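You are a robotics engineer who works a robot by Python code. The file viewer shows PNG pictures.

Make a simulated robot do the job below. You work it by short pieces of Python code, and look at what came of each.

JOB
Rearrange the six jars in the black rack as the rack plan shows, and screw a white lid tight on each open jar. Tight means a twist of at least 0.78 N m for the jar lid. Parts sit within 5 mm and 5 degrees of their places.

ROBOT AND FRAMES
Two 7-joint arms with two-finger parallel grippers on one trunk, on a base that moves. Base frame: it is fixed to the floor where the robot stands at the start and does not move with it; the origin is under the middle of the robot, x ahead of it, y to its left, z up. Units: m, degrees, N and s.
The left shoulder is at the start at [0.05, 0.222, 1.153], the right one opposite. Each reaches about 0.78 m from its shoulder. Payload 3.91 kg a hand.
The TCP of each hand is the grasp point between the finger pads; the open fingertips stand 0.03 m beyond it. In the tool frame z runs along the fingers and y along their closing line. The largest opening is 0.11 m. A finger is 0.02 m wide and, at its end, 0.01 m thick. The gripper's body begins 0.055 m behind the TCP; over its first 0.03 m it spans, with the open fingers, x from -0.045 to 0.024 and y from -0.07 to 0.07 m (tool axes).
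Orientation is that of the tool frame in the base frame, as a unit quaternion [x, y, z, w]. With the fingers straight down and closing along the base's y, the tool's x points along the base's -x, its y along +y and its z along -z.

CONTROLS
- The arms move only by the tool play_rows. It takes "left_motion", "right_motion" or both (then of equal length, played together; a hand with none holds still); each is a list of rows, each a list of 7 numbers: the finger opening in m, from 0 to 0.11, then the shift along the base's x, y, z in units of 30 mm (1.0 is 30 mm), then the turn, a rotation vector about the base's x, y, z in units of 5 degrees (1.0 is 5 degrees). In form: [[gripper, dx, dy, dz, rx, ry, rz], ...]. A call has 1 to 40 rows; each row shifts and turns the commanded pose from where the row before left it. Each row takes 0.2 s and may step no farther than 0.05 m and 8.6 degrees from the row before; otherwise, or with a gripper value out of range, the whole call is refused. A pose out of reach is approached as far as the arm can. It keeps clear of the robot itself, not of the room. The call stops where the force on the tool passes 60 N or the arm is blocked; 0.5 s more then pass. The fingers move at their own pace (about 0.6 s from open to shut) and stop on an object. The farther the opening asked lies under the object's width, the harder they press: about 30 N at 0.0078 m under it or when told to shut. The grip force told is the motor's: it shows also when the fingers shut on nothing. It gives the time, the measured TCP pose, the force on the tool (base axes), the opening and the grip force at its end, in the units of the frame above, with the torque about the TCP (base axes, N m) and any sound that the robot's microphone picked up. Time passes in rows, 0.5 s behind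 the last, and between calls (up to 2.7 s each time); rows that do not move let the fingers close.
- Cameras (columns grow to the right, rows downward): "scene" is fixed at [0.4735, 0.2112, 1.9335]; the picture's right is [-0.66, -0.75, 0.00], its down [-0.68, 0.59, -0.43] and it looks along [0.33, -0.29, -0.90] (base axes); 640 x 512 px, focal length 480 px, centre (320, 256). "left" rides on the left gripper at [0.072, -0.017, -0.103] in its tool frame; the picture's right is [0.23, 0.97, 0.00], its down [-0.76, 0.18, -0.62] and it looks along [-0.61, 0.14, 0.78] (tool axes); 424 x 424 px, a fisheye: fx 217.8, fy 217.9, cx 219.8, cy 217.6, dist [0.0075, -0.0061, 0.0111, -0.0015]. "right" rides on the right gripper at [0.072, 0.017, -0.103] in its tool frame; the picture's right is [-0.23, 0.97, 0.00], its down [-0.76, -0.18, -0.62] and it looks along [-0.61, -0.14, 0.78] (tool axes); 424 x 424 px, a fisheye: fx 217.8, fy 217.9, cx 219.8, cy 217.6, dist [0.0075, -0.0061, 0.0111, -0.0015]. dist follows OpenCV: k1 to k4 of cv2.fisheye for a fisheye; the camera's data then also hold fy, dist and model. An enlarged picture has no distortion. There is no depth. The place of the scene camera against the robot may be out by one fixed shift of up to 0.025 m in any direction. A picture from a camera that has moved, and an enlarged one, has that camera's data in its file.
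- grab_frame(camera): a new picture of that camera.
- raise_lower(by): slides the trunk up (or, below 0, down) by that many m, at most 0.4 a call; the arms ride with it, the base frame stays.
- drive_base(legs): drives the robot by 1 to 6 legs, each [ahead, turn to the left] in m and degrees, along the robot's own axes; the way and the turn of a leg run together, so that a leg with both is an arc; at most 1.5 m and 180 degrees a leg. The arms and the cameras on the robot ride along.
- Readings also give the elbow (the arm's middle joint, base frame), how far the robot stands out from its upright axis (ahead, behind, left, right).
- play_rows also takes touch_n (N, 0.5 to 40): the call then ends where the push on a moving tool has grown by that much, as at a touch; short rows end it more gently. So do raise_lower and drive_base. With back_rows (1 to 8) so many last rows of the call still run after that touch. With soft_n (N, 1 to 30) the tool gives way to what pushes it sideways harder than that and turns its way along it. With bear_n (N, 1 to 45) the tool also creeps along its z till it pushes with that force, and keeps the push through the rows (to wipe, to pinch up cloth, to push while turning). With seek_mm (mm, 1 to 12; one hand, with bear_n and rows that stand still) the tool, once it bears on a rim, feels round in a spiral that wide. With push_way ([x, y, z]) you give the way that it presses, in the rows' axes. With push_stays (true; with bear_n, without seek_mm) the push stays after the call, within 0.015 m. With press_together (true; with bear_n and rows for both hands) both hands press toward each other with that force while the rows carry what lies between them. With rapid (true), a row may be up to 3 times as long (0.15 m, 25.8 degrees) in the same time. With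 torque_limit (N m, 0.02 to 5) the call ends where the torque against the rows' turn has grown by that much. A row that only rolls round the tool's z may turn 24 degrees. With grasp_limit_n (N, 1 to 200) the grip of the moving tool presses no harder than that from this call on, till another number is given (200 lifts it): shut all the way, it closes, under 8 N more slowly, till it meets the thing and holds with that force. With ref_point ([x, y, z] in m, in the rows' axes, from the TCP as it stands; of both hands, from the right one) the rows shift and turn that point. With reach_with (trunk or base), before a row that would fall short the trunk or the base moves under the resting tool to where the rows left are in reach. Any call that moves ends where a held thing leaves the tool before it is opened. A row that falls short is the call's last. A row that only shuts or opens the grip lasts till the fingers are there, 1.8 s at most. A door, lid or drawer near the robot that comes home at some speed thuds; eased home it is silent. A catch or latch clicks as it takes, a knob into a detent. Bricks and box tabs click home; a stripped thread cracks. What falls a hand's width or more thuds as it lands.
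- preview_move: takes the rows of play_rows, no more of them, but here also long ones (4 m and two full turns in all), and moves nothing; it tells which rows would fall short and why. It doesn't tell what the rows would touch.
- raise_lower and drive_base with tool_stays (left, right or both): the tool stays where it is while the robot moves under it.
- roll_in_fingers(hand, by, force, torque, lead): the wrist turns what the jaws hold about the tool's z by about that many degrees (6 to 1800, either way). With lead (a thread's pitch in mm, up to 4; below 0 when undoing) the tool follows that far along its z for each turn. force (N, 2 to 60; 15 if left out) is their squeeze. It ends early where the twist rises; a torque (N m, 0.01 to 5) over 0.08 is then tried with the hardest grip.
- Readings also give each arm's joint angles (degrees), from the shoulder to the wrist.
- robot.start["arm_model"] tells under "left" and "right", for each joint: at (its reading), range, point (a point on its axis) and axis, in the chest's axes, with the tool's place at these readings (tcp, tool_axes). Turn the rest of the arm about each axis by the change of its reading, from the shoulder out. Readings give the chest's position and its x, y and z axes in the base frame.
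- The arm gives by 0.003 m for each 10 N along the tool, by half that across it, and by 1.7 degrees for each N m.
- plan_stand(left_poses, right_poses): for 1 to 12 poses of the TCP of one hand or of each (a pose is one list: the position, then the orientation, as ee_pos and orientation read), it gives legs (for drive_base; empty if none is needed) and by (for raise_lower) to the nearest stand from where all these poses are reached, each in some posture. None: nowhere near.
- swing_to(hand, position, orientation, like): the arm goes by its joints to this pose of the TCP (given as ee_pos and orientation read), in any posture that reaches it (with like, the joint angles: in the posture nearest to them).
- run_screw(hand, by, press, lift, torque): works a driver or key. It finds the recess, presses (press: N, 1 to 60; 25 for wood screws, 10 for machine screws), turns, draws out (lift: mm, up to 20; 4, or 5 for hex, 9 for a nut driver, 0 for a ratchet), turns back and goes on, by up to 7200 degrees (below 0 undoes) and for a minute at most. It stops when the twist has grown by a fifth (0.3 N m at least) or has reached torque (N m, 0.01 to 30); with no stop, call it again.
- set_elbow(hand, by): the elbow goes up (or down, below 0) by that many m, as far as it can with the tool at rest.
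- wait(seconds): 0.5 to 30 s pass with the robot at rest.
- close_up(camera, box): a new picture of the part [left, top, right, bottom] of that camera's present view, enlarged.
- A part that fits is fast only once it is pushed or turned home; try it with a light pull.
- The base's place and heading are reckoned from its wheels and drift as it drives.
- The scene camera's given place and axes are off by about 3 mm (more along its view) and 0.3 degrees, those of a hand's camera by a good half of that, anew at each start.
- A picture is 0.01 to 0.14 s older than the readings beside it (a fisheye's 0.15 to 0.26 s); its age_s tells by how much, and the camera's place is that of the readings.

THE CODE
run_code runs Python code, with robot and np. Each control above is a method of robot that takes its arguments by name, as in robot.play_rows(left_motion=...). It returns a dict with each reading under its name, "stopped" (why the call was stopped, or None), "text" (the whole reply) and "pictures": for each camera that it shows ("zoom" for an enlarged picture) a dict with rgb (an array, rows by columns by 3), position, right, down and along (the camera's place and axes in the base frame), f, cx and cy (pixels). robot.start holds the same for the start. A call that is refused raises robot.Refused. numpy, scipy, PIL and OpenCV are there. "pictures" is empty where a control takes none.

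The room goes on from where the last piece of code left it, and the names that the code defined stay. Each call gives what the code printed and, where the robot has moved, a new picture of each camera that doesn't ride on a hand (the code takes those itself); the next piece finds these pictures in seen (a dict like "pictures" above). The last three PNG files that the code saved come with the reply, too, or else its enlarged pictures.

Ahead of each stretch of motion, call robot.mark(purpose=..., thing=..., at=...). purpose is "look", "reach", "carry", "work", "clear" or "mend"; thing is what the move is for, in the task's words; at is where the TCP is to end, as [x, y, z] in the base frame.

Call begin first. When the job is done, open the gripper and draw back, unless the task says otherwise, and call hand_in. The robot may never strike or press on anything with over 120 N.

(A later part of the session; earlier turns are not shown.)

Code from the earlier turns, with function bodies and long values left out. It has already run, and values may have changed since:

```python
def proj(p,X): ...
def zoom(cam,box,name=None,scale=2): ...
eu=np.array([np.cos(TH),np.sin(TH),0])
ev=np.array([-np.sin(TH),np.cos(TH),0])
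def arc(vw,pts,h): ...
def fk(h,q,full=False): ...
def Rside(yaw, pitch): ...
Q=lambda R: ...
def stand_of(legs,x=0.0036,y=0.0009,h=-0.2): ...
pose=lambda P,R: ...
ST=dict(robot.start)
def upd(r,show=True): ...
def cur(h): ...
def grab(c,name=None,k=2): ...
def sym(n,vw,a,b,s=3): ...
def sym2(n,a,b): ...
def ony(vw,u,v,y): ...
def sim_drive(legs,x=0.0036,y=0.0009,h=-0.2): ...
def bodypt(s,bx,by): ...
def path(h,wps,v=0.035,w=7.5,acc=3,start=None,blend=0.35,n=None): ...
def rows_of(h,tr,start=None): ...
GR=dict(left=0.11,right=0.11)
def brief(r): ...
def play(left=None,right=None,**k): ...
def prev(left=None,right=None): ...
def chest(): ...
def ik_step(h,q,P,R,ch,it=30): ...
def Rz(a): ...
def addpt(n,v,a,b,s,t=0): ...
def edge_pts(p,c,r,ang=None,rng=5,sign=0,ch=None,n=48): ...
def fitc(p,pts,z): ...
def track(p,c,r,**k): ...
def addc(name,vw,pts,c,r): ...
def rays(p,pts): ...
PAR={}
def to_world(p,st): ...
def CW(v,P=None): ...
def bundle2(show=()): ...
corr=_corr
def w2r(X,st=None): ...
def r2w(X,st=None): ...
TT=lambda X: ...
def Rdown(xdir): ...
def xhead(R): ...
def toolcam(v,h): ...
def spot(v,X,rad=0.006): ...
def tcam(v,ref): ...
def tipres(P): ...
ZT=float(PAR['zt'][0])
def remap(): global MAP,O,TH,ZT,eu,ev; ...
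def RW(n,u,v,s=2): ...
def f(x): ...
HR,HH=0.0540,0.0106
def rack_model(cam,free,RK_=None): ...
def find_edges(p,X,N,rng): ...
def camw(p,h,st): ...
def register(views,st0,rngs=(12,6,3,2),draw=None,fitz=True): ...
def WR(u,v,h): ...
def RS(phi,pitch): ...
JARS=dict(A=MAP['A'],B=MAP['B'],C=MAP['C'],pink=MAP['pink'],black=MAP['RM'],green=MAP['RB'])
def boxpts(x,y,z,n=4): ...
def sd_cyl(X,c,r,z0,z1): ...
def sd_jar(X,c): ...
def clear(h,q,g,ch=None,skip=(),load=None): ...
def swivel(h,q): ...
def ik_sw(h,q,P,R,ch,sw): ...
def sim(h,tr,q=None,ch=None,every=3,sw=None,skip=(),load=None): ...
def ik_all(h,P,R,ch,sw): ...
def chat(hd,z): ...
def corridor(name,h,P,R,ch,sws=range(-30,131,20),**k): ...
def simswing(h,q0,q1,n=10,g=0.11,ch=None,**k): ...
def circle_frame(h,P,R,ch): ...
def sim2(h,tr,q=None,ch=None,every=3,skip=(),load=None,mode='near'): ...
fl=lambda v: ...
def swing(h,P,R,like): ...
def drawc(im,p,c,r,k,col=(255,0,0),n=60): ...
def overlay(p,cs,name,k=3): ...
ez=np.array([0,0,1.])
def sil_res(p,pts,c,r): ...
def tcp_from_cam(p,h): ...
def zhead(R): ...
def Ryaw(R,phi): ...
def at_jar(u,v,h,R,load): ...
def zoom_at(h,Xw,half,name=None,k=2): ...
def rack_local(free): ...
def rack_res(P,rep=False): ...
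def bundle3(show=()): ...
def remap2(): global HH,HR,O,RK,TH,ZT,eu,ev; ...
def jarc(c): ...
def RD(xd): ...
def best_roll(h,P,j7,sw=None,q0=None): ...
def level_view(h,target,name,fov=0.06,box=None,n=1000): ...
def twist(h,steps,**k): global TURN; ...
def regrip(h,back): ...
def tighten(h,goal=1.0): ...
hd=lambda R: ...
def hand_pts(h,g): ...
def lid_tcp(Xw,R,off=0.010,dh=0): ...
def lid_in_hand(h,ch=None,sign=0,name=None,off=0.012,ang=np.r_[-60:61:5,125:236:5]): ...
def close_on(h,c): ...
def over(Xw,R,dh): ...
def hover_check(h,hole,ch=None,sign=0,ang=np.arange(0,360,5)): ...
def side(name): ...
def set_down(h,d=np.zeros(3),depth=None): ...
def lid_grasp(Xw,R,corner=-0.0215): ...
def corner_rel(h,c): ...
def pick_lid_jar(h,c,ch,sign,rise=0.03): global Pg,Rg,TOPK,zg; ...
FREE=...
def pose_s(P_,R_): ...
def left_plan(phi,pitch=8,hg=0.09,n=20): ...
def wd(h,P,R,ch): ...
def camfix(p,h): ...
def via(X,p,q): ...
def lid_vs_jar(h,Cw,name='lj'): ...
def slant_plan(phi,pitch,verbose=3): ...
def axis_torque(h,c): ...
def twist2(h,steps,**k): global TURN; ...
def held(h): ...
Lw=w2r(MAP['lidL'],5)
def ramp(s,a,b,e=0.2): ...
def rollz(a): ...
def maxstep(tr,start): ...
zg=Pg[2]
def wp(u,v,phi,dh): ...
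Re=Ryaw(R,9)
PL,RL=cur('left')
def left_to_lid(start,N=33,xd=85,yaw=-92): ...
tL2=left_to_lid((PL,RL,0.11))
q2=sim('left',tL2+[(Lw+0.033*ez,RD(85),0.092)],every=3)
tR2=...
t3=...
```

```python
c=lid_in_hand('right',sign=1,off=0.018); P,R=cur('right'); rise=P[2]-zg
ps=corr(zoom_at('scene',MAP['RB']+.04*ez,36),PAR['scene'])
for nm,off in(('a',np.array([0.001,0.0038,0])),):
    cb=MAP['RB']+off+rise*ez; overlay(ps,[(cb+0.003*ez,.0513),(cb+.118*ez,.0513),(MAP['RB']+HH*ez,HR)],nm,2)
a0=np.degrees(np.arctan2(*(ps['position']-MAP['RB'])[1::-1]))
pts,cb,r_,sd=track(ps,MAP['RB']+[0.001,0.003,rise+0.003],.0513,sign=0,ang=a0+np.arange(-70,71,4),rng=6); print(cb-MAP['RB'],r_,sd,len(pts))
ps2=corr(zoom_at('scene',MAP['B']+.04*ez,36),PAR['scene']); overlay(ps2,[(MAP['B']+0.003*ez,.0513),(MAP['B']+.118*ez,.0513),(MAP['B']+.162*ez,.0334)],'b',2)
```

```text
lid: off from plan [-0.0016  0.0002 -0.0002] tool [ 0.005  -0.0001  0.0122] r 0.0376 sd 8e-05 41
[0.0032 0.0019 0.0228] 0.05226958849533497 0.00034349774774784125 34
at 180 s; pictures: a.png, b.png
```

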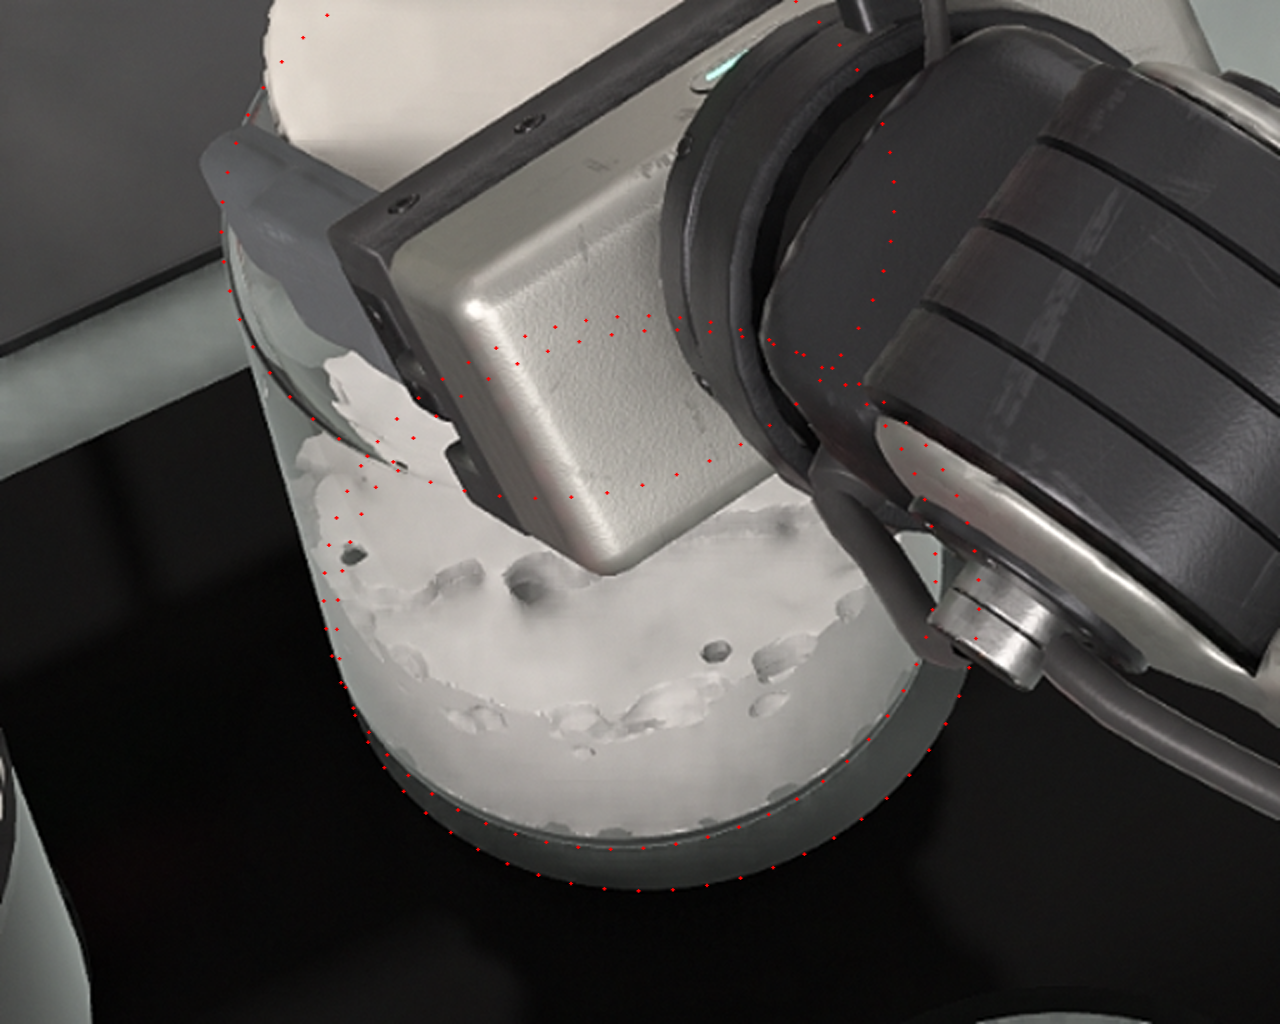

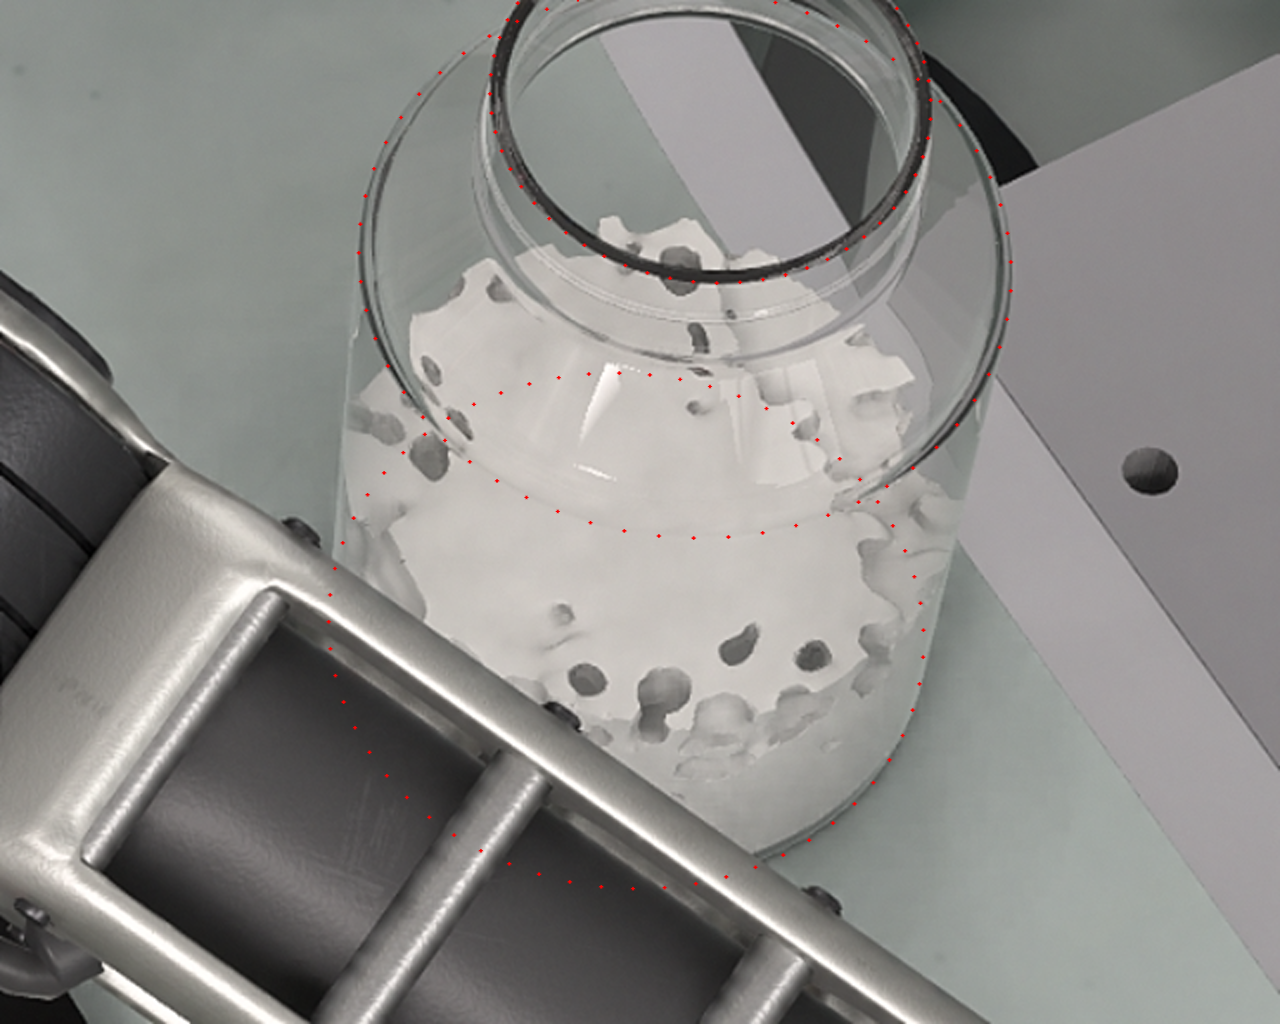

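```python
r=set_down('right',np.array([-0.001,-0.0032,0]))
dh_=hover_check('right','RB',sign=1); c=lid_in_hand('right',sign=1,off=0.018)
```

```text
t 181.5 stopped None chest [0.1824, 0.1799, 1.1551]
  left [0.7469 0.2739 0.9726] T [0.2336 0.6    0.9726] F [-0.3, 0.3, 0.4] M [0.0, -0.04, 0.02] gap 0.0921 0.1 
     q [104.7, -0.7, -125.0, 47.2, -54.5, 76.4, 105.9] elb T [-0.0344  0.6849  1.2194]
  right [ 0.958  -0.0925  1.0641] T [0.5183 0.2874 1.0641] F [0.3, 0.1, -4.6] M [0.17, -0.14, 0.02] gap 0.0736 29.8 
     q [81.5, 30.1, -60.6, 45.0, -133.1, 52.2, 24.3] elb T [0.1085 0.1452 1.1272]
  > right joints allow a turn about the tool's z of: [160.0, -200.0]
  > stops so far: 1
height over grasp height 0.0002
lid: off from plan [-0.0005 -0.0004  0.0011] tool [0.0067 0.0005 0.0063] r 0.038 sd 0.00028 32
rise 0.0002 kin off [-0.005  -0.0035] scene off [-0.0001  0.0002] r 0.0373 sd 0.00037 tilt [-0.4065  0.1593]
lid: off from plan [-0.0016  0.0002 -0.0001] tool [ 0.0051 -0.      0.0121] r 0.0377 sd 8e-05 41
at 182 s; pictures: scene, ov.png
```

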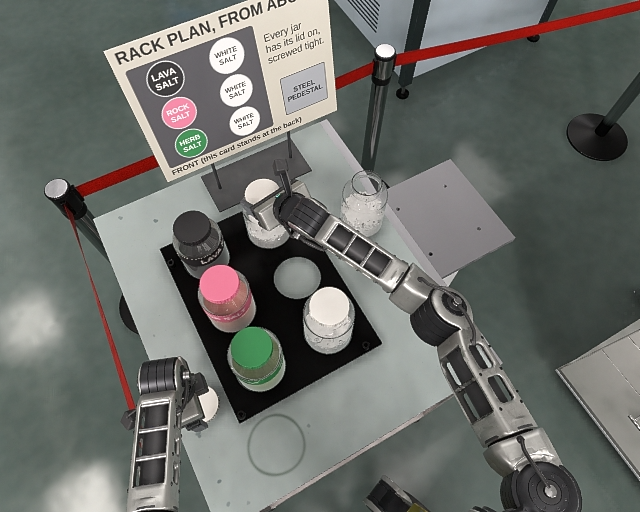

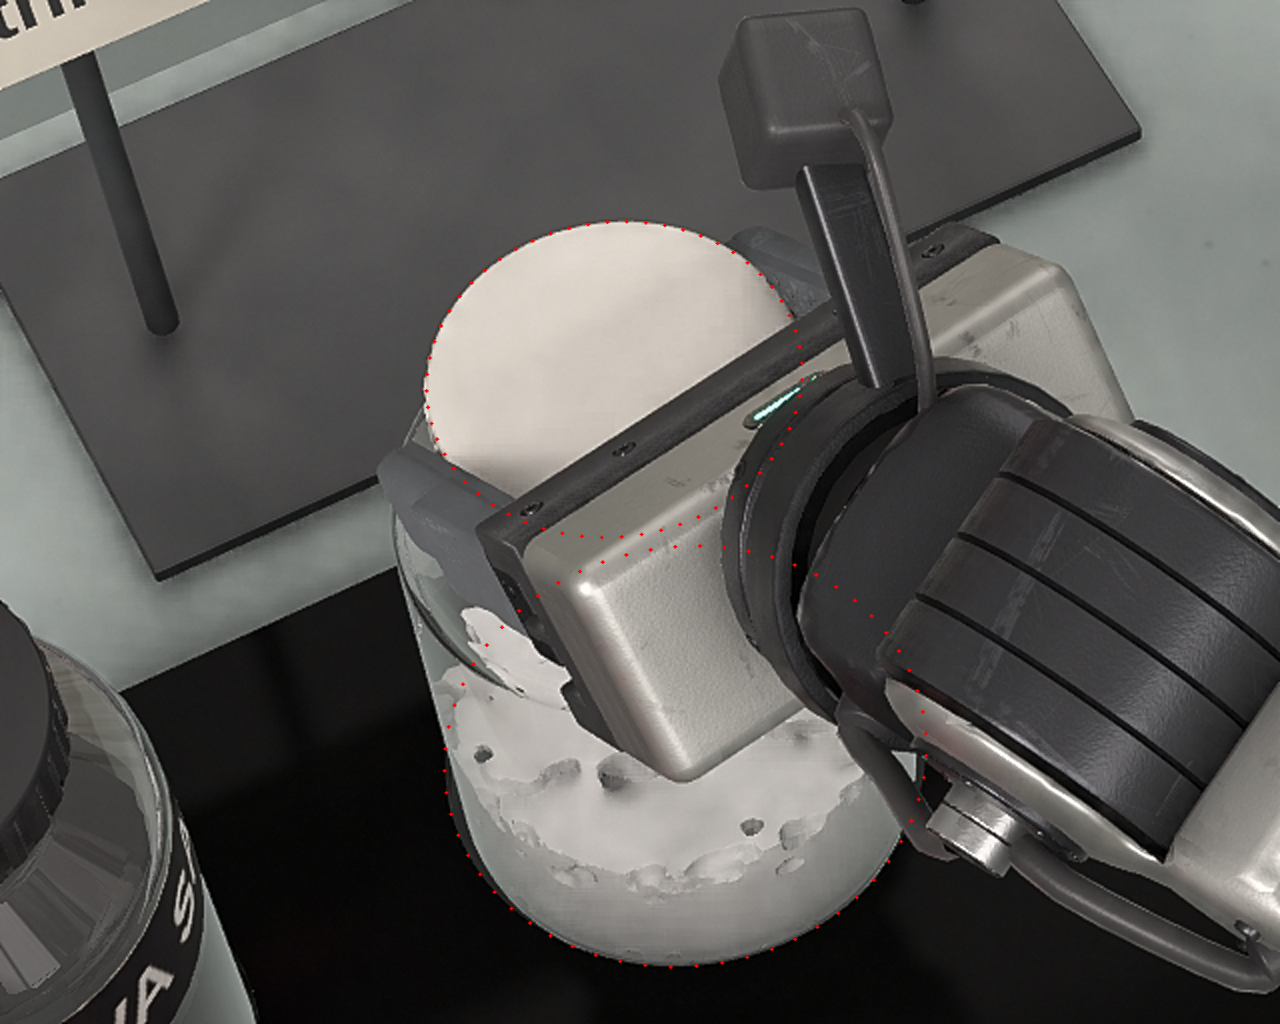

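```python
JARS['C']=MAP['RB'].copy(); FREE[:]=['RM']
PL,RL=cur('left'); pf=camfix(zoom('left',[155,105,275,220]),'left')
pts,cl_,r_,sd=track(pf,np.r_[PL[:2],ZT+0.0158],0.0378,sign=1,ang=xhead(RL)+np.arange(70,291,5),rng=16); print('lid tool',RL.T@(cl_-PL),r_,sd,len(pts),'by size',RL.T@(pf['position']+(cl_-pf['position'])*0.0375/r_-PL),'tilt',np.degrees(RL[:2,2])); overlay(pf,[(cl_,r_)],'lid',2)
P,R=cur('right'); Br=w2r(MAP['B'])+np.array([-0.003,-0.002,0]); Rb=RS(33,8); db=hd(Rb); Pb=Br+0.09*ez-0.068*db
tR1=[(P,R,0.098)]+path('right',[(P-0.075*hd(R)+0.025*ez,RS(20,37),0.105),(WR(0.375,0.17,0.20),RS(33,28),0.11),(Pb-0.035*db+0.04*ez,RS(33,10),0.11),(Pb,Rb,0.11)],v=[0.03,0.035,0.03,0.018],start=(P,R,0.098))
q=sim('right',tR1[:3],every=3,skip=('C',)); q=sim('right',tR1[3:],q=q,every=2)
Pg_=Br+0.09*ez-0.008*db; ld=Rb.T@(Br-Pg_)
q=sim('right',[(Pg_,Rb,0.11)],q=q,every=1,skip=('B',))
def wj(u,v,h,phi): Rk=Ryaw(Rb,phi); return (at_jar(u,v,h,Rk,ld),Rk,0.104)
tR3=path('right',[wj(0.44,0.084,0.025,34),wj(0.25,0.11,0.03,60),wj(0.10,0.16,0.03,85),wj(0.078,0.37,0.02,95),wj(0.078,0.38,0.0,95)],v=0.03,start=(Pg_,Rb,0.104))
q=sim('right',tR3,q=q,every=2,skip=('B',),load=ld)
tR4=path('right',[wj(0.078,0.37,0.025,95),wj(0.10,0.16,0.03,85),wj(0.27,0.135,0.03,62),wj(0.375,0.18,0.03,62),wj(0.387,0.293,0.02,76)],v=0.03,start=tR3[-1])
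q=sim('right',tR4,q=q,every=2,skip=('B',),load=ld)
prev(right=tR1[::2]+[(Pg_,Rb,0.11)]+tR3[1::2]+tR4[1::2])
```

```text
lid tool [-0.0035 -0.0008  0.0598] 0.038057622957230954 0.00014355568922210286 45 by size [-0.0024 -0.001   0.0575] tilt [0. 0.]
2 [0.5   0.285 1.07 ] [  80   35  -60   55 -132   55   25] sw -25  [(0.067, 'fore', 'A'), (0.067, 'fing', 'black')]
worst (0.058, 'fore', 'A', 0)
1 [0.452 0.27  1.085] [  76   47  -57   74 -125   58   23] sw -24  [(0.035, 'fing', 'C'), (0.072, 'body', 'B')]
3 [0.411 0.225 1.093] [  70   61  -53   87 -114   52   15] sw -20  [(0.04, 'fing', 'B'), (0.054, 'body', 'B')]
5 [0.38  0.169 1.091] [ 61  75 -50  92 -97  39   0] sw -13  [(0.008, 'fing', 'B'), (0.053, 'body', 'B')]
7 [0.369 0.116 1.071] [ 50  85 -49  91 -71  24 -24] sw -3  [(-0.011, 'fing', 'B'), (0.068, 'body', 'B')]
9 [0.363 0.064 1.045] [ 35  89 -46  86 -13  19 -81] sw 8  [(0.016, 'fing', 'B'), (0.085, 'box', 'B')]
11 [0.366 0.034 1.02 ] [  31   87  -48   78   14   26 -109] sw 12  [(0.033, 'fing', 'B'), (0.063, 'box', 'table')]
13 [0.382 0.04  0.996] [  32   81  -48   72   13   27 -112] sw 8  [(0.02, 'fing', 'B'), (0.037, 'box', 'table')]
15 [0.389 0.044 0.987] [  33   78  -48   70   12   28 -112] sw 7  [(0.016, 'fing', 'B'), (0.028, 'box', 'table')]
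worst (-0.011, 'fing', 'B', 7)
0 [0.439 0.077 0.987] [  48   67  -55   59   -5   27 -100] sw -3  [(0.028, 'box', 'table'), (0.041, 'wrist', 'table')]
worst (0.028, 'box', 'table', 0)
1 [0.43  0.079 1.   ] [ 48  70 -56  62  -5  27 -99] sw -2  [(0.041, 'box', 'table'), (0.054, 'wrist', 'table')]
3 [0.388 0.085 1.013] [  42   78  -53   72    0   31 -102] sw 3  [(0.054, 'box', 'table'), (0.067, 'wrist', 'table')]
5 [0.331 0.092 1.015] [  32   87  -51   82   13   37 -111] sw 13  [(0.056, 'box', 'table'), (0.069, 'wrist', 'table')]
7 [0.274 0.1   1.016] [  27   96  -55   90   22   46 -120] sw 24  [(0.057, 'box', 'table'), (0.07, 'wrist', 'table')]
9 [0.218 0.113 1.017] [  26  102  -59   96   25   54 -126] sw 32  [(0.058, 'box', 'table'), (0.071, 'wrist', 'table')]
11 [0.164 0.131 1.017] [  25  107  -63  103   23   61 -130] sw 36  [(0.058, 'box', 'table'), (0.069, 'load', 'A')]
13 [0.114 0.153 1.017] [  24  110  -65  110   20   64 -133] sw 39  [(0.058, 'box', 'table'), (0.07, 'wrist', 'table')]
15 [0.095 0.199 1.015] [  24  107  -62  117   17   58 -132] sw 35  [(0.055, 'fing', 'A'), (0.056, 'box', 'table')]
17 [0.089 0.256 1.012] [  23  100  -55  122   11   48 -127] sw 26  [(0.038, 'fing', 'A'), (0.053, 'load', 'A')]
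19 [0.084 0.313 1.009] [  22   89  -48  125   -2   38 -114] sw 13  [(0.034, 'fing', 'A'), (0.037, 'body', 'A')]
21 [0.079 0.36  0.998] [  26   78  -50  125  -18   32 -100] sw 1  [(0.032, 'body', 'A'), (0.037, 'fing', 'A')]
23 [0.079 0.372 0.987] [ 27  74 -52 124 -22  30 -98] sw -1  [(0.028, 'box', 'table'), (0.031, 'body', 'A')]
worst (0.028, 'box', 'table', 23)
1 [0.079 0.361 1.   ] [ 27  78 -50 125 -19  31 -99] sw 1  [(0.032, 'body', 'A'), (0.037, 'fing', 'A')]
3 [0.083 0.317 1.013] [  19   89  -44  125   -3   37 -112] sw 12  [(0.035, 'fing', 'A'), (0.036, 'body', 'A')]
5 [0.089 0.26  1.014] [  16  101  -49  122   13   47 -128] sw 27  [(0.037, 'fing', 'A'), (0.053, 'load', 'A')]
7 [0.094 0.202 1.016] [  17  109  -56  117   19   58 -135] sw 38  [(0.053, 'fing', 'A'), (0.057, 'box', 'table')]
9 [0.113 0.157 1.017] [  18  111  -60  110   22   65 -135] sw 42  [(0.058, 'box', 'table'), (0.071, 'wrist', 'table')]
11 [0.163 0.143 1.017] [  18  106  -56  103   24   61 -131] sw 37  [(0.058, 'box', 'table'), (0.058, 'load', 'A')]
13 [0.221 0.135 1.017] [  17  100  -49   96   22   54 -124] sw 30  [(0.049, 'load', 'A'), (0.058, 'box', 'table')]
15 [0.276 0.136 1.017] [  18   90  -39   88   10   47 -112] sw 16  [(0.05, 'fing', 'A'), (0.052, 'load', 'A')]
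17 [0.33  0.155 1.017] [ 30  75 -36  77 -15  47 -93] sw -4  [(0.041, 'fing', 'A'), (0.056, 'load', 'A')]
19 [0.368 0.189 1.015] [ 44  64 -41  66 -27  52 -87] sw -14  [(0.043, 'fing', 'A'), (0.057, 'box', 'table')]
21 [0.38  0.242 1.011] [ 51  55 -45  59 -32  57 -86] sw -20  [(0.022, 'fing', 'A'), (0.04, 'fing', 'C')]
23 [0.384 0.28  1.007] [ 56  49 -48  54 -35  61 -87] sw -23  [(0.016, 'fing', 'A'), (0.021, 'body', 'A')]
24 [0.385 0.285 1.007] [ 56  48 -48  53 -35  61 -87] sw -24  [(0.016, 'fing', 'A'), (0.02, 'body', 'A')]
worst (0.016, 'fing', 'A', 23)
35 rows: every row is in reach
at 182 s; pictures: scene, lid.png
```

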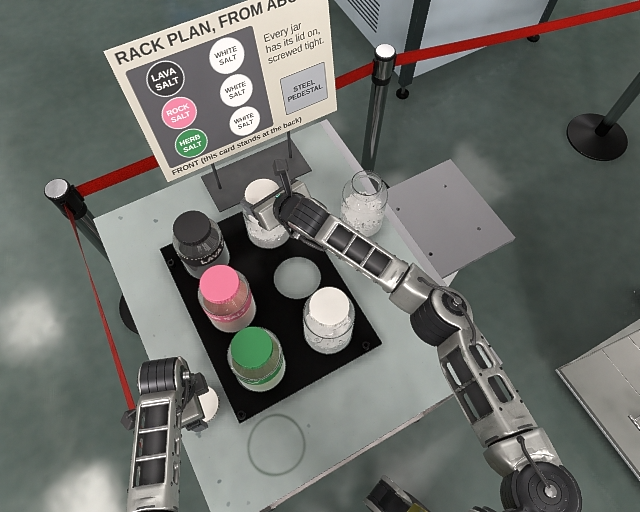

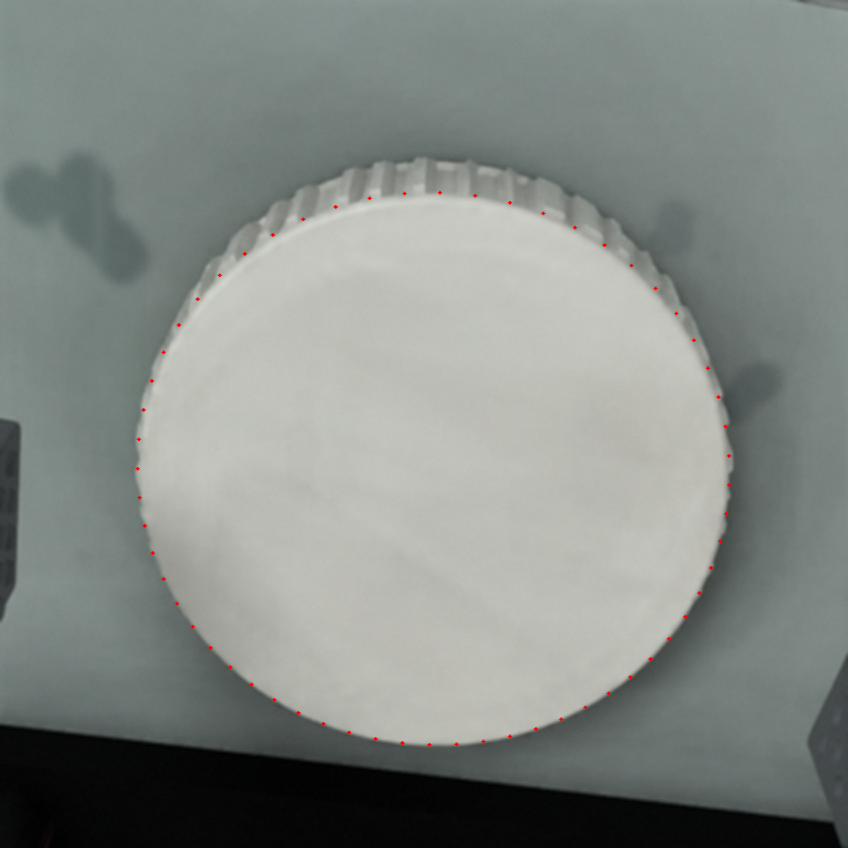

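```python
tR1=[(P,R,0.098)]+path('right',[(P-0.075*hd(R)+0.03*ez,RS(20,37),0.105),(WR(0.35,0.185,0.225),RS(36,30),0.11),(WR(0.335,0.03,0.16),RS(36,12),0.11),(Pb-0.02*db+0.01*ez,Rb,0.11),(Pb,Rb,0.11)],v=[0.03,0.038,0.036,0.03,0.015],start=(P,R,0.098))
q=sim('right',tR1[:3],every=3,skip=('C',)); q=sim('right',tR1[3:],q=q,every=1)
ok=prev(right=tR1)
q=np.array(ST['right_joint angles']); mins=[]
for i,(P_,R_,g) in enumerate(tR1):
    q,e=ik_step('right',q,P_,R_,chest()); mins.append(clear('right',q,g)[0][0])
print(mins)
if ok and min(mins[4:-3])>0.02:
    robot.mark(purpose='clear',thing='white salt jar',at=fl(tR1[4][0]))
    robot.mark(purpose='reach',thing='open jar',at=fl(Pg_))
    r=play(right=tR1); pr_=grab('right','r',2); pv=level_view('right',Br+0.10*ez,'lv',fov=0.075,box=[40,0,310,200])
```

```text
2 [0.5   0.285 1.071] [  80   35  -60   55 -132   55   25] sw -25  [(0.067, 'fing', 'black'), (0.068, 'fore', 'A')]
worst (0.058, 'fore', 'A', 0)
0 [0.478 0.281 1.08 ] [  78   41  -59   64 -129   58   25] sw -25  [(0.018, 'fing', 'C'), (0.075, 'box', 'C')]
1 [0.451 0.271 1.091] [  77   47  -57   74 -125   59   23] sw -24  [(0.037, 'fing', 'C'), (0.076, 'body', 'B')]
2 [0.424 0.255 1.1  ] [  74   54  -55   82 -120   58   20] sw -23  [(0.063, 'fing', 'C'), (0.068, 'fing', 'B')]
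3 [0.398 0.231 1.108] [  71   62  -53   89 -112   55   15] sw -21  [(0.056, 'fing', 'B'), (0.065, 'body', 'A')]
4 [0.373 0.205 1.114] [  68   70  -50   94 -104   51    8] sw -18  [(0.05, 'fing', 'B'), (0.066, 'fing', 'A')]
5 [0.356 0.177 1.113] [ 63  78 -49  97 -94  44   0] sw -14  [(0.037, 'fing', 'B'), (0.064, 'fing', 'A')]
6 [0.347 0.147 1.106] [ 57  85 -48  97 -82  35 -11] sw -8  [(0.024, 'fing', 'B'), (0.074, 'fing', 'A')]
7 [0.343 0.114 1.092] [ 51  90 -50  96 -63  26 -29] sw -1  [(0.013, 'fing', 'B'), (0.094, 'body', 'B')]
8 [0.34  0.082 1.079] [ 50  94 -56  93 -33  22 -58] sw 6  [(0.023, 'fing', 'B'), (0.107, 'box', 'B')]
9 [0.339 0.054 1.063] [ 54  95 -65  88  -8  24 -84] sw 10  [(0.038, 'fing', 'B'), (0.111, 'box', 'table')]
10 [0.345 0.037 1.044] [  56   93  -72   84    8   26 -101] sw 13  [(0.041, 'fing', 'B'), (0.089, 'box', 'table')]
11 [0.357 0.032 1.022] [  56   90  -76   79   19   28 -112] sw 15  [(0.036, 'fing', 'B'), (0.065, 'box', 'table')]
12 [0.37  0.036 1.004] [  55   86  -77   75   25   29 -119] sw 16  [(0.028, 'fing', 'B'), (0.045, 'box', 'table')]
13 [0.381 0.04  0.992] [  55   83  -77   72   27   29 -121] sw 16  [(0.021, 'fing', 'B'), (0.033, 'box', 'table')]
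14 [0.387 0.043 0.988] [  55   81  -77   70   27   29 -121] sw 15  [(0.017, 'fing', 'B'), (0.029, 'box', 'table')]
15 [0.389 0.044 0.987] [  55   81  -77   70   26   29 -121] sw 15  [(0.016, 'fing', 'B'), (0.028, 'box', 'table')]
worst (0.013, 'fing', 'B', 7)
19 rows: every row is in reach
[0.007, 0.008, 0.01, 0.018, 0.037, 0.063, 0.056, 0.05, 0.037, 0.024, 0.013, 0.023, 0.038, 0.041, 0.036, 0.028, 0.021, 0.017, 0.016]
at 182 s; pictures: scene
```

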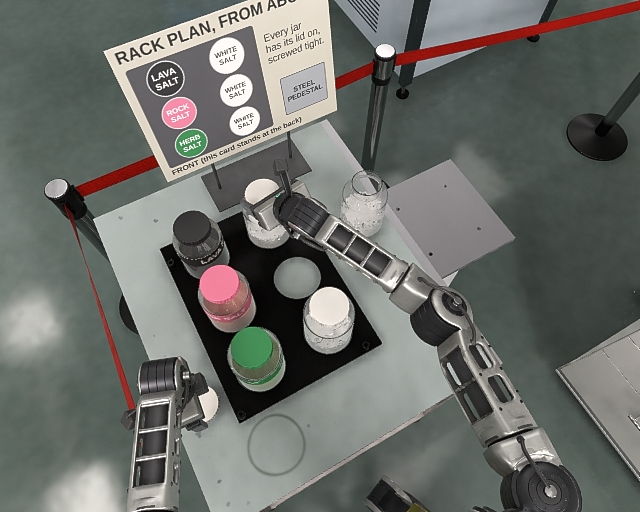

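```python
tR1=[(P,R,0.098)]+path('right',[(P-0.075*hd(R)+0.03*ez,RS(20,37),0.105),(WR(0.33,0.17,0.23),RS(38,30),0.11),(WR(0.325,0.03,0.17),RS(37,12),0.11),(Pb-0.02*db+0.01*ez,Rb,0.11),(Pb,Rb,0.11)],v=[0.028,0.038,0.036,0.03,0.015],start=(P,R,0.098))
ok=prev(right=tR1)
q=np.array(ST['right_joint angles']); mins=[]
for i,(P_,R_,g) in enumerate(tR1):
    q,e=ik_step('right',q,P_,R_,chest()); mins.append(clear('right',q,g)[0][0])
print(mins)
if ok and min(mins[4:-4])>0.02:
    robot.mark(purpose='reach',thing='open jar',at=fl(Pg_))
    r=play(right=tR1); pr_=grab('right','r',2); pv=level_view('right',Br+0.10*ez,'lv',fov=0.075,box=[40,0,310,200])
```

```text
20 rows: every row is in reach
[0.007, 0.008, 0.009, 0.017, 0.033, 0.057, 0.059, 0.054, 0.049, 0.043, 0.034, 0.031, 0.042, 0.05, 0.046, 0.036, 0.028, 0.021, 0.017, 0.016]
t 187.7 stopped None chest [0.181, 0.1797, 1.1548]
  left [0.7475 0.2719 0.9733] T [0.2346 0.5982 0.9733] F [0.1, 0.7, 0.6] M [0.02, 0.01, -0.01] gap 0.0921 0.1 
     q [104.7, -0.7, -125.0, 47.2, -54.5, 76.4, 105.9] elb T [-0.0344  0.6849  1.2194]
  right [ 0.7805 -0.303   0.9842] T [0.3901 0.0437 0.9842] F [0.1, 0.2, -0.4] M [0.0, -0.01, 0.04] gap 0.1088 0.2 
     q [58.6, 80.2, -81.3, 69.3, 27.9, 29.6, -122.5] elb T [-0.0368 -0.0663  1.1234]
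  > right joints allow a turn about the tool's z of: [300.0, -50.0]
  > stops so far: 1
right in view = [ 0.4312 -0.9023  0.    ] mm/px 0.15
at 188 s; pictures: scene, r.png, lv.png
```

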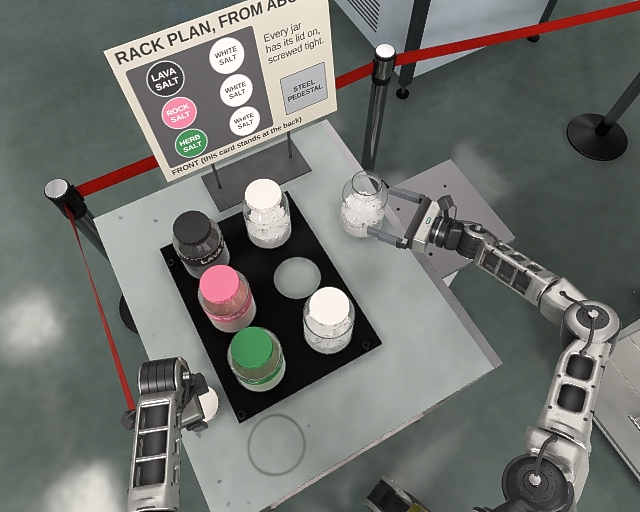

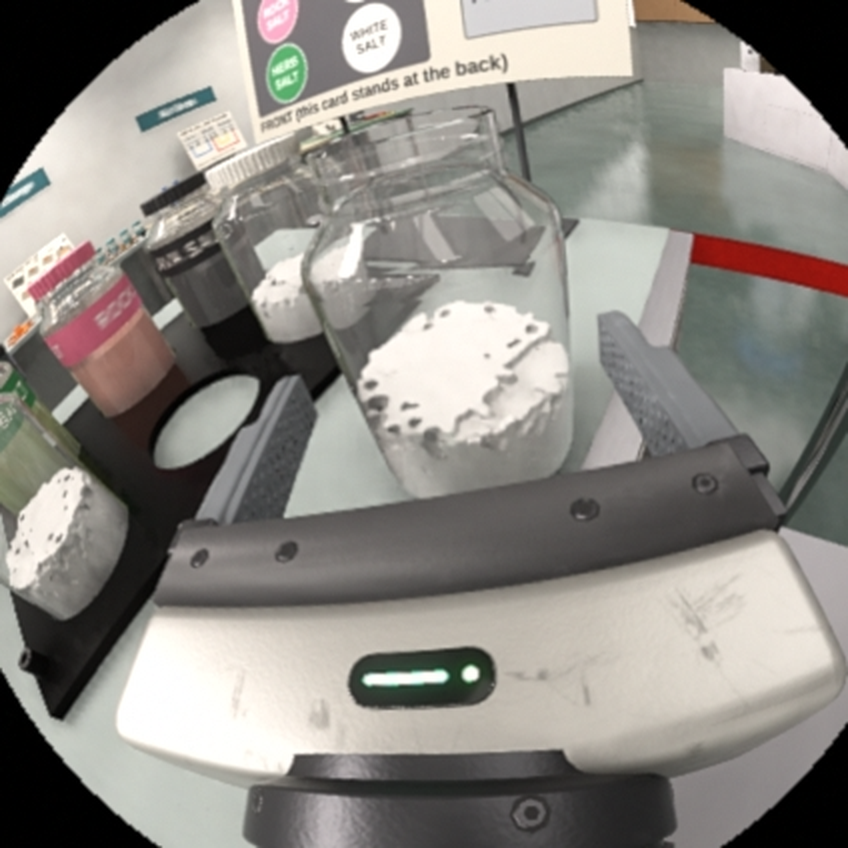

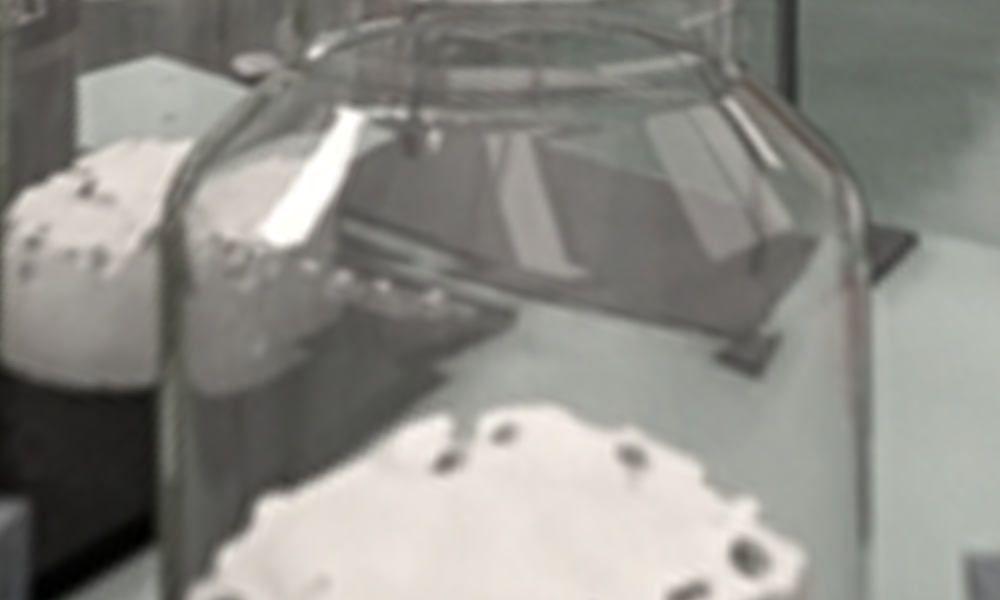

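```python
PR,RR=cur('right'); s_=np.array([0.4312,-0.9023,0]); Bm=Br+0.0024*s_+0.002*np.cross(ez,s_)
Bf=via(Bm+0.09*ez,pv,camfix(pv,'right')); print('jar in right tool',RR.T@(Bf-PR),pose_s(PR,RR),'roll',np.degrees(RR[2,1]))
ps=corr(zoom_at('scene',MAP['B']+.08*ez-0.03*db,50),PAR['scene']); overlay(ps,jarc(MAP['B']),'B',2)
for s in(1,-1):
    X=r2w(PR+RR@np.array([0.01,s*0.0544,0.03])); print(s,proj(ps,X)*2, proj(ps,X+0.001*RR[:,1])*2-proj(ps,X)*2, proj(ps,X+0.001*hd(RR))*2-proj(ps,X)*2)
print('map jar in tool',RR.T@(w2r(MAP['B'])+0.09*ez-PR))
p=corr(zoom_at('scene',MAP['RB']+.11*ez,48),PAR['scene']); pts,cs,r_,sd=track(p,MAP['RB']+0.1635*ez,.0377,sign=1,ang=np.arange(0,360,5),rng=8); print('RB',cs-MAP['RB'],r_,sd,len(pts))
PL,RL=cur('left'); pf=camfix(zoom('left',[155,105,275,220]),'left')
pts,cl_,r_,sd=track(pf,np.r_[PL[:2],ZT+0.0158],0.0378,sign=1,ang=xhead(RL)+np.arange(70,291,5),rng=16); print('lid tool',RL.T@(cl_-PL),r_,sd,len(pts),'by size',RL.T@(pf['position']+(cl_-pf['position'])*0.0375/r_-PL),'tilt',np.degrees(RL[:2,2]))
```

```text
jar in right tool [0.015  0.0019 0.0682] [0.39  0.044 0.984] phi 32 pitch 8 roll 0.3621373672509335
1 [[800.8572 314.6323]] [[ 1.8508 -3.277 ]] [[-4.0267 -1.769 ]]
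-1 [[593.1502 685.8155]] [[ 1.9966 -3.5363]] [[-4.1431 -1.9087]]
map jar in tool [ 0.0131 -0.0021  0.0694]
RB [-0.0011 -0.      0.1635] 0.03789895550186259 0.000339226712725291 66
lid tool [-0.0037 -0.0004  0.0605] 0.0381504103620983 0.0001417874111122476 45 by size [-0.0024 -0.0006  0.0577] tilt [0. 0.]
at 188 s; pictures: B.png
```

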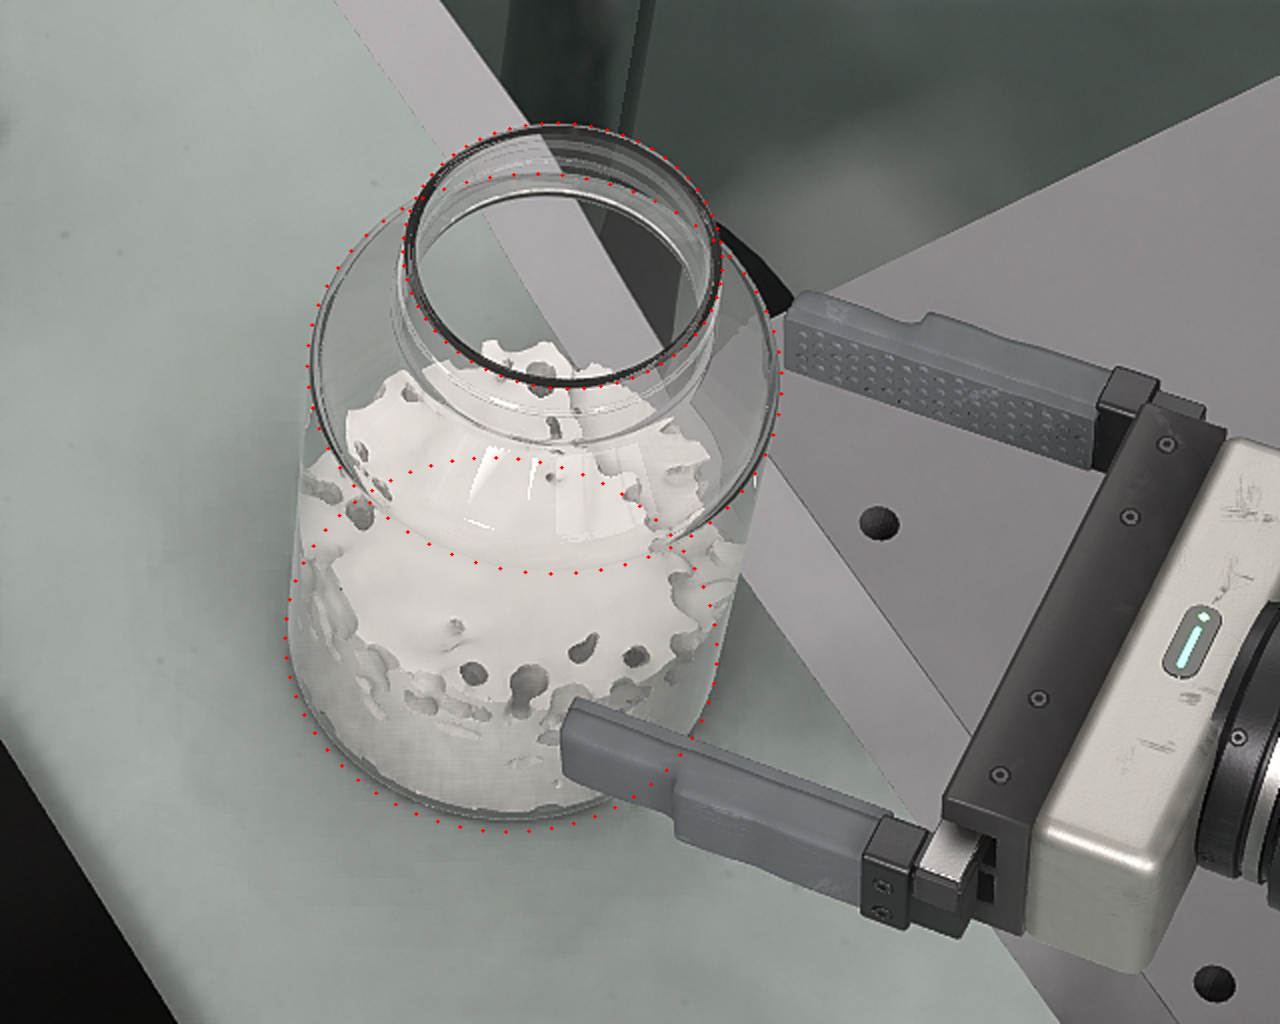

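```python
dl=RL@np.array([-0.0033,-0.0006,0]); dy=0.0018*RR[:,1]; d=hd(RR)
tL=path('left',[(PL+dl-0.015*ez,RL,0.092),(PL+dl-0.0405*ez,RL,0.092)],acc=2,n=7)
tR=path('right',[(PR+dy+0.012*d+0.002*ez,RR,0.11),(PR+dy+0.061*d+0.002*ez,RR,0.11)],acc=2,n=7)
if prev(left=tL,right=tR):
    r=play(left=tL+[tL[-1],(tL[-1][0],RL,0.0)],right=tR+[tR[-1],(tR[-1][0],RR,0.0)])
    c=lid_in_hand('left',sign=1,name='lid',off=0.026,ang=np.r_[75:286:5])
    pr_=grab('right','r',2)
    ps=corr(zoom_at('scene',MAP['B']+.10*ez,45),PAR['scene']); pts,cn,r_,sd=track(ps,MAP['B']+.162*ez,.0334,sign=-1,ang=np.arange(0,360,5),rng=6); print('neck',cn-MAP['B'],r_,sd,len(pts)); overlay(ps,jarc(MAP['B']),'B',2)
```

```text
7 rows: every row is in reach
t 191.0 stopped None chest [0.1823, 0.181, 1.1558]
  left [0.7452 0.2686 0.9331] T [0.2331 0.5945 0.9331] F [-0.1, 0.5, 1.4] M [-0.03, -0.01, 0.0] gap 0.0739 30.1 
     q [100.6, -1.4, -126.1, 47.0, -56.1, 72.6, 106.7] elb T [-0.0313  0.6839  1.1993]
  right [ 0.8379 -0.2828  0.9852] T [0.4418 0.0758 0.9852] F [-0.1, -1.0, 0.3] M [0.0, 0.12, 0.08] gap 0.1027 30.1 
     q [66.8, 68.8, -86.1, 56.7, 21.0, 29.3, -115.5] elb T [ 0.0117 -0.0303  1.1069]
  > left_mean force: [-0.18, 0.11, 0.2]
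  > right_mean force: [-0.04, 0.37, 0.01]
  > left joints allow a turn about the tool's z of: [280.0, -70.0]
  > right joints allow a turn about the tool's z of: [300.0, -90.0]
  > stops so far: 1
lid: off from plan [ 0.0001 -0.0008 -0.0026] tool [-0.0007  0.0004  0.0209] r 0.0369 sd 0.00015 39
neck [ 0.0003 -0.0005  0.162 ] 0.03322346717231521 0.0002540227847704436 71
at 191 s; pictures: scene, lid.png, r.png, B.png
```

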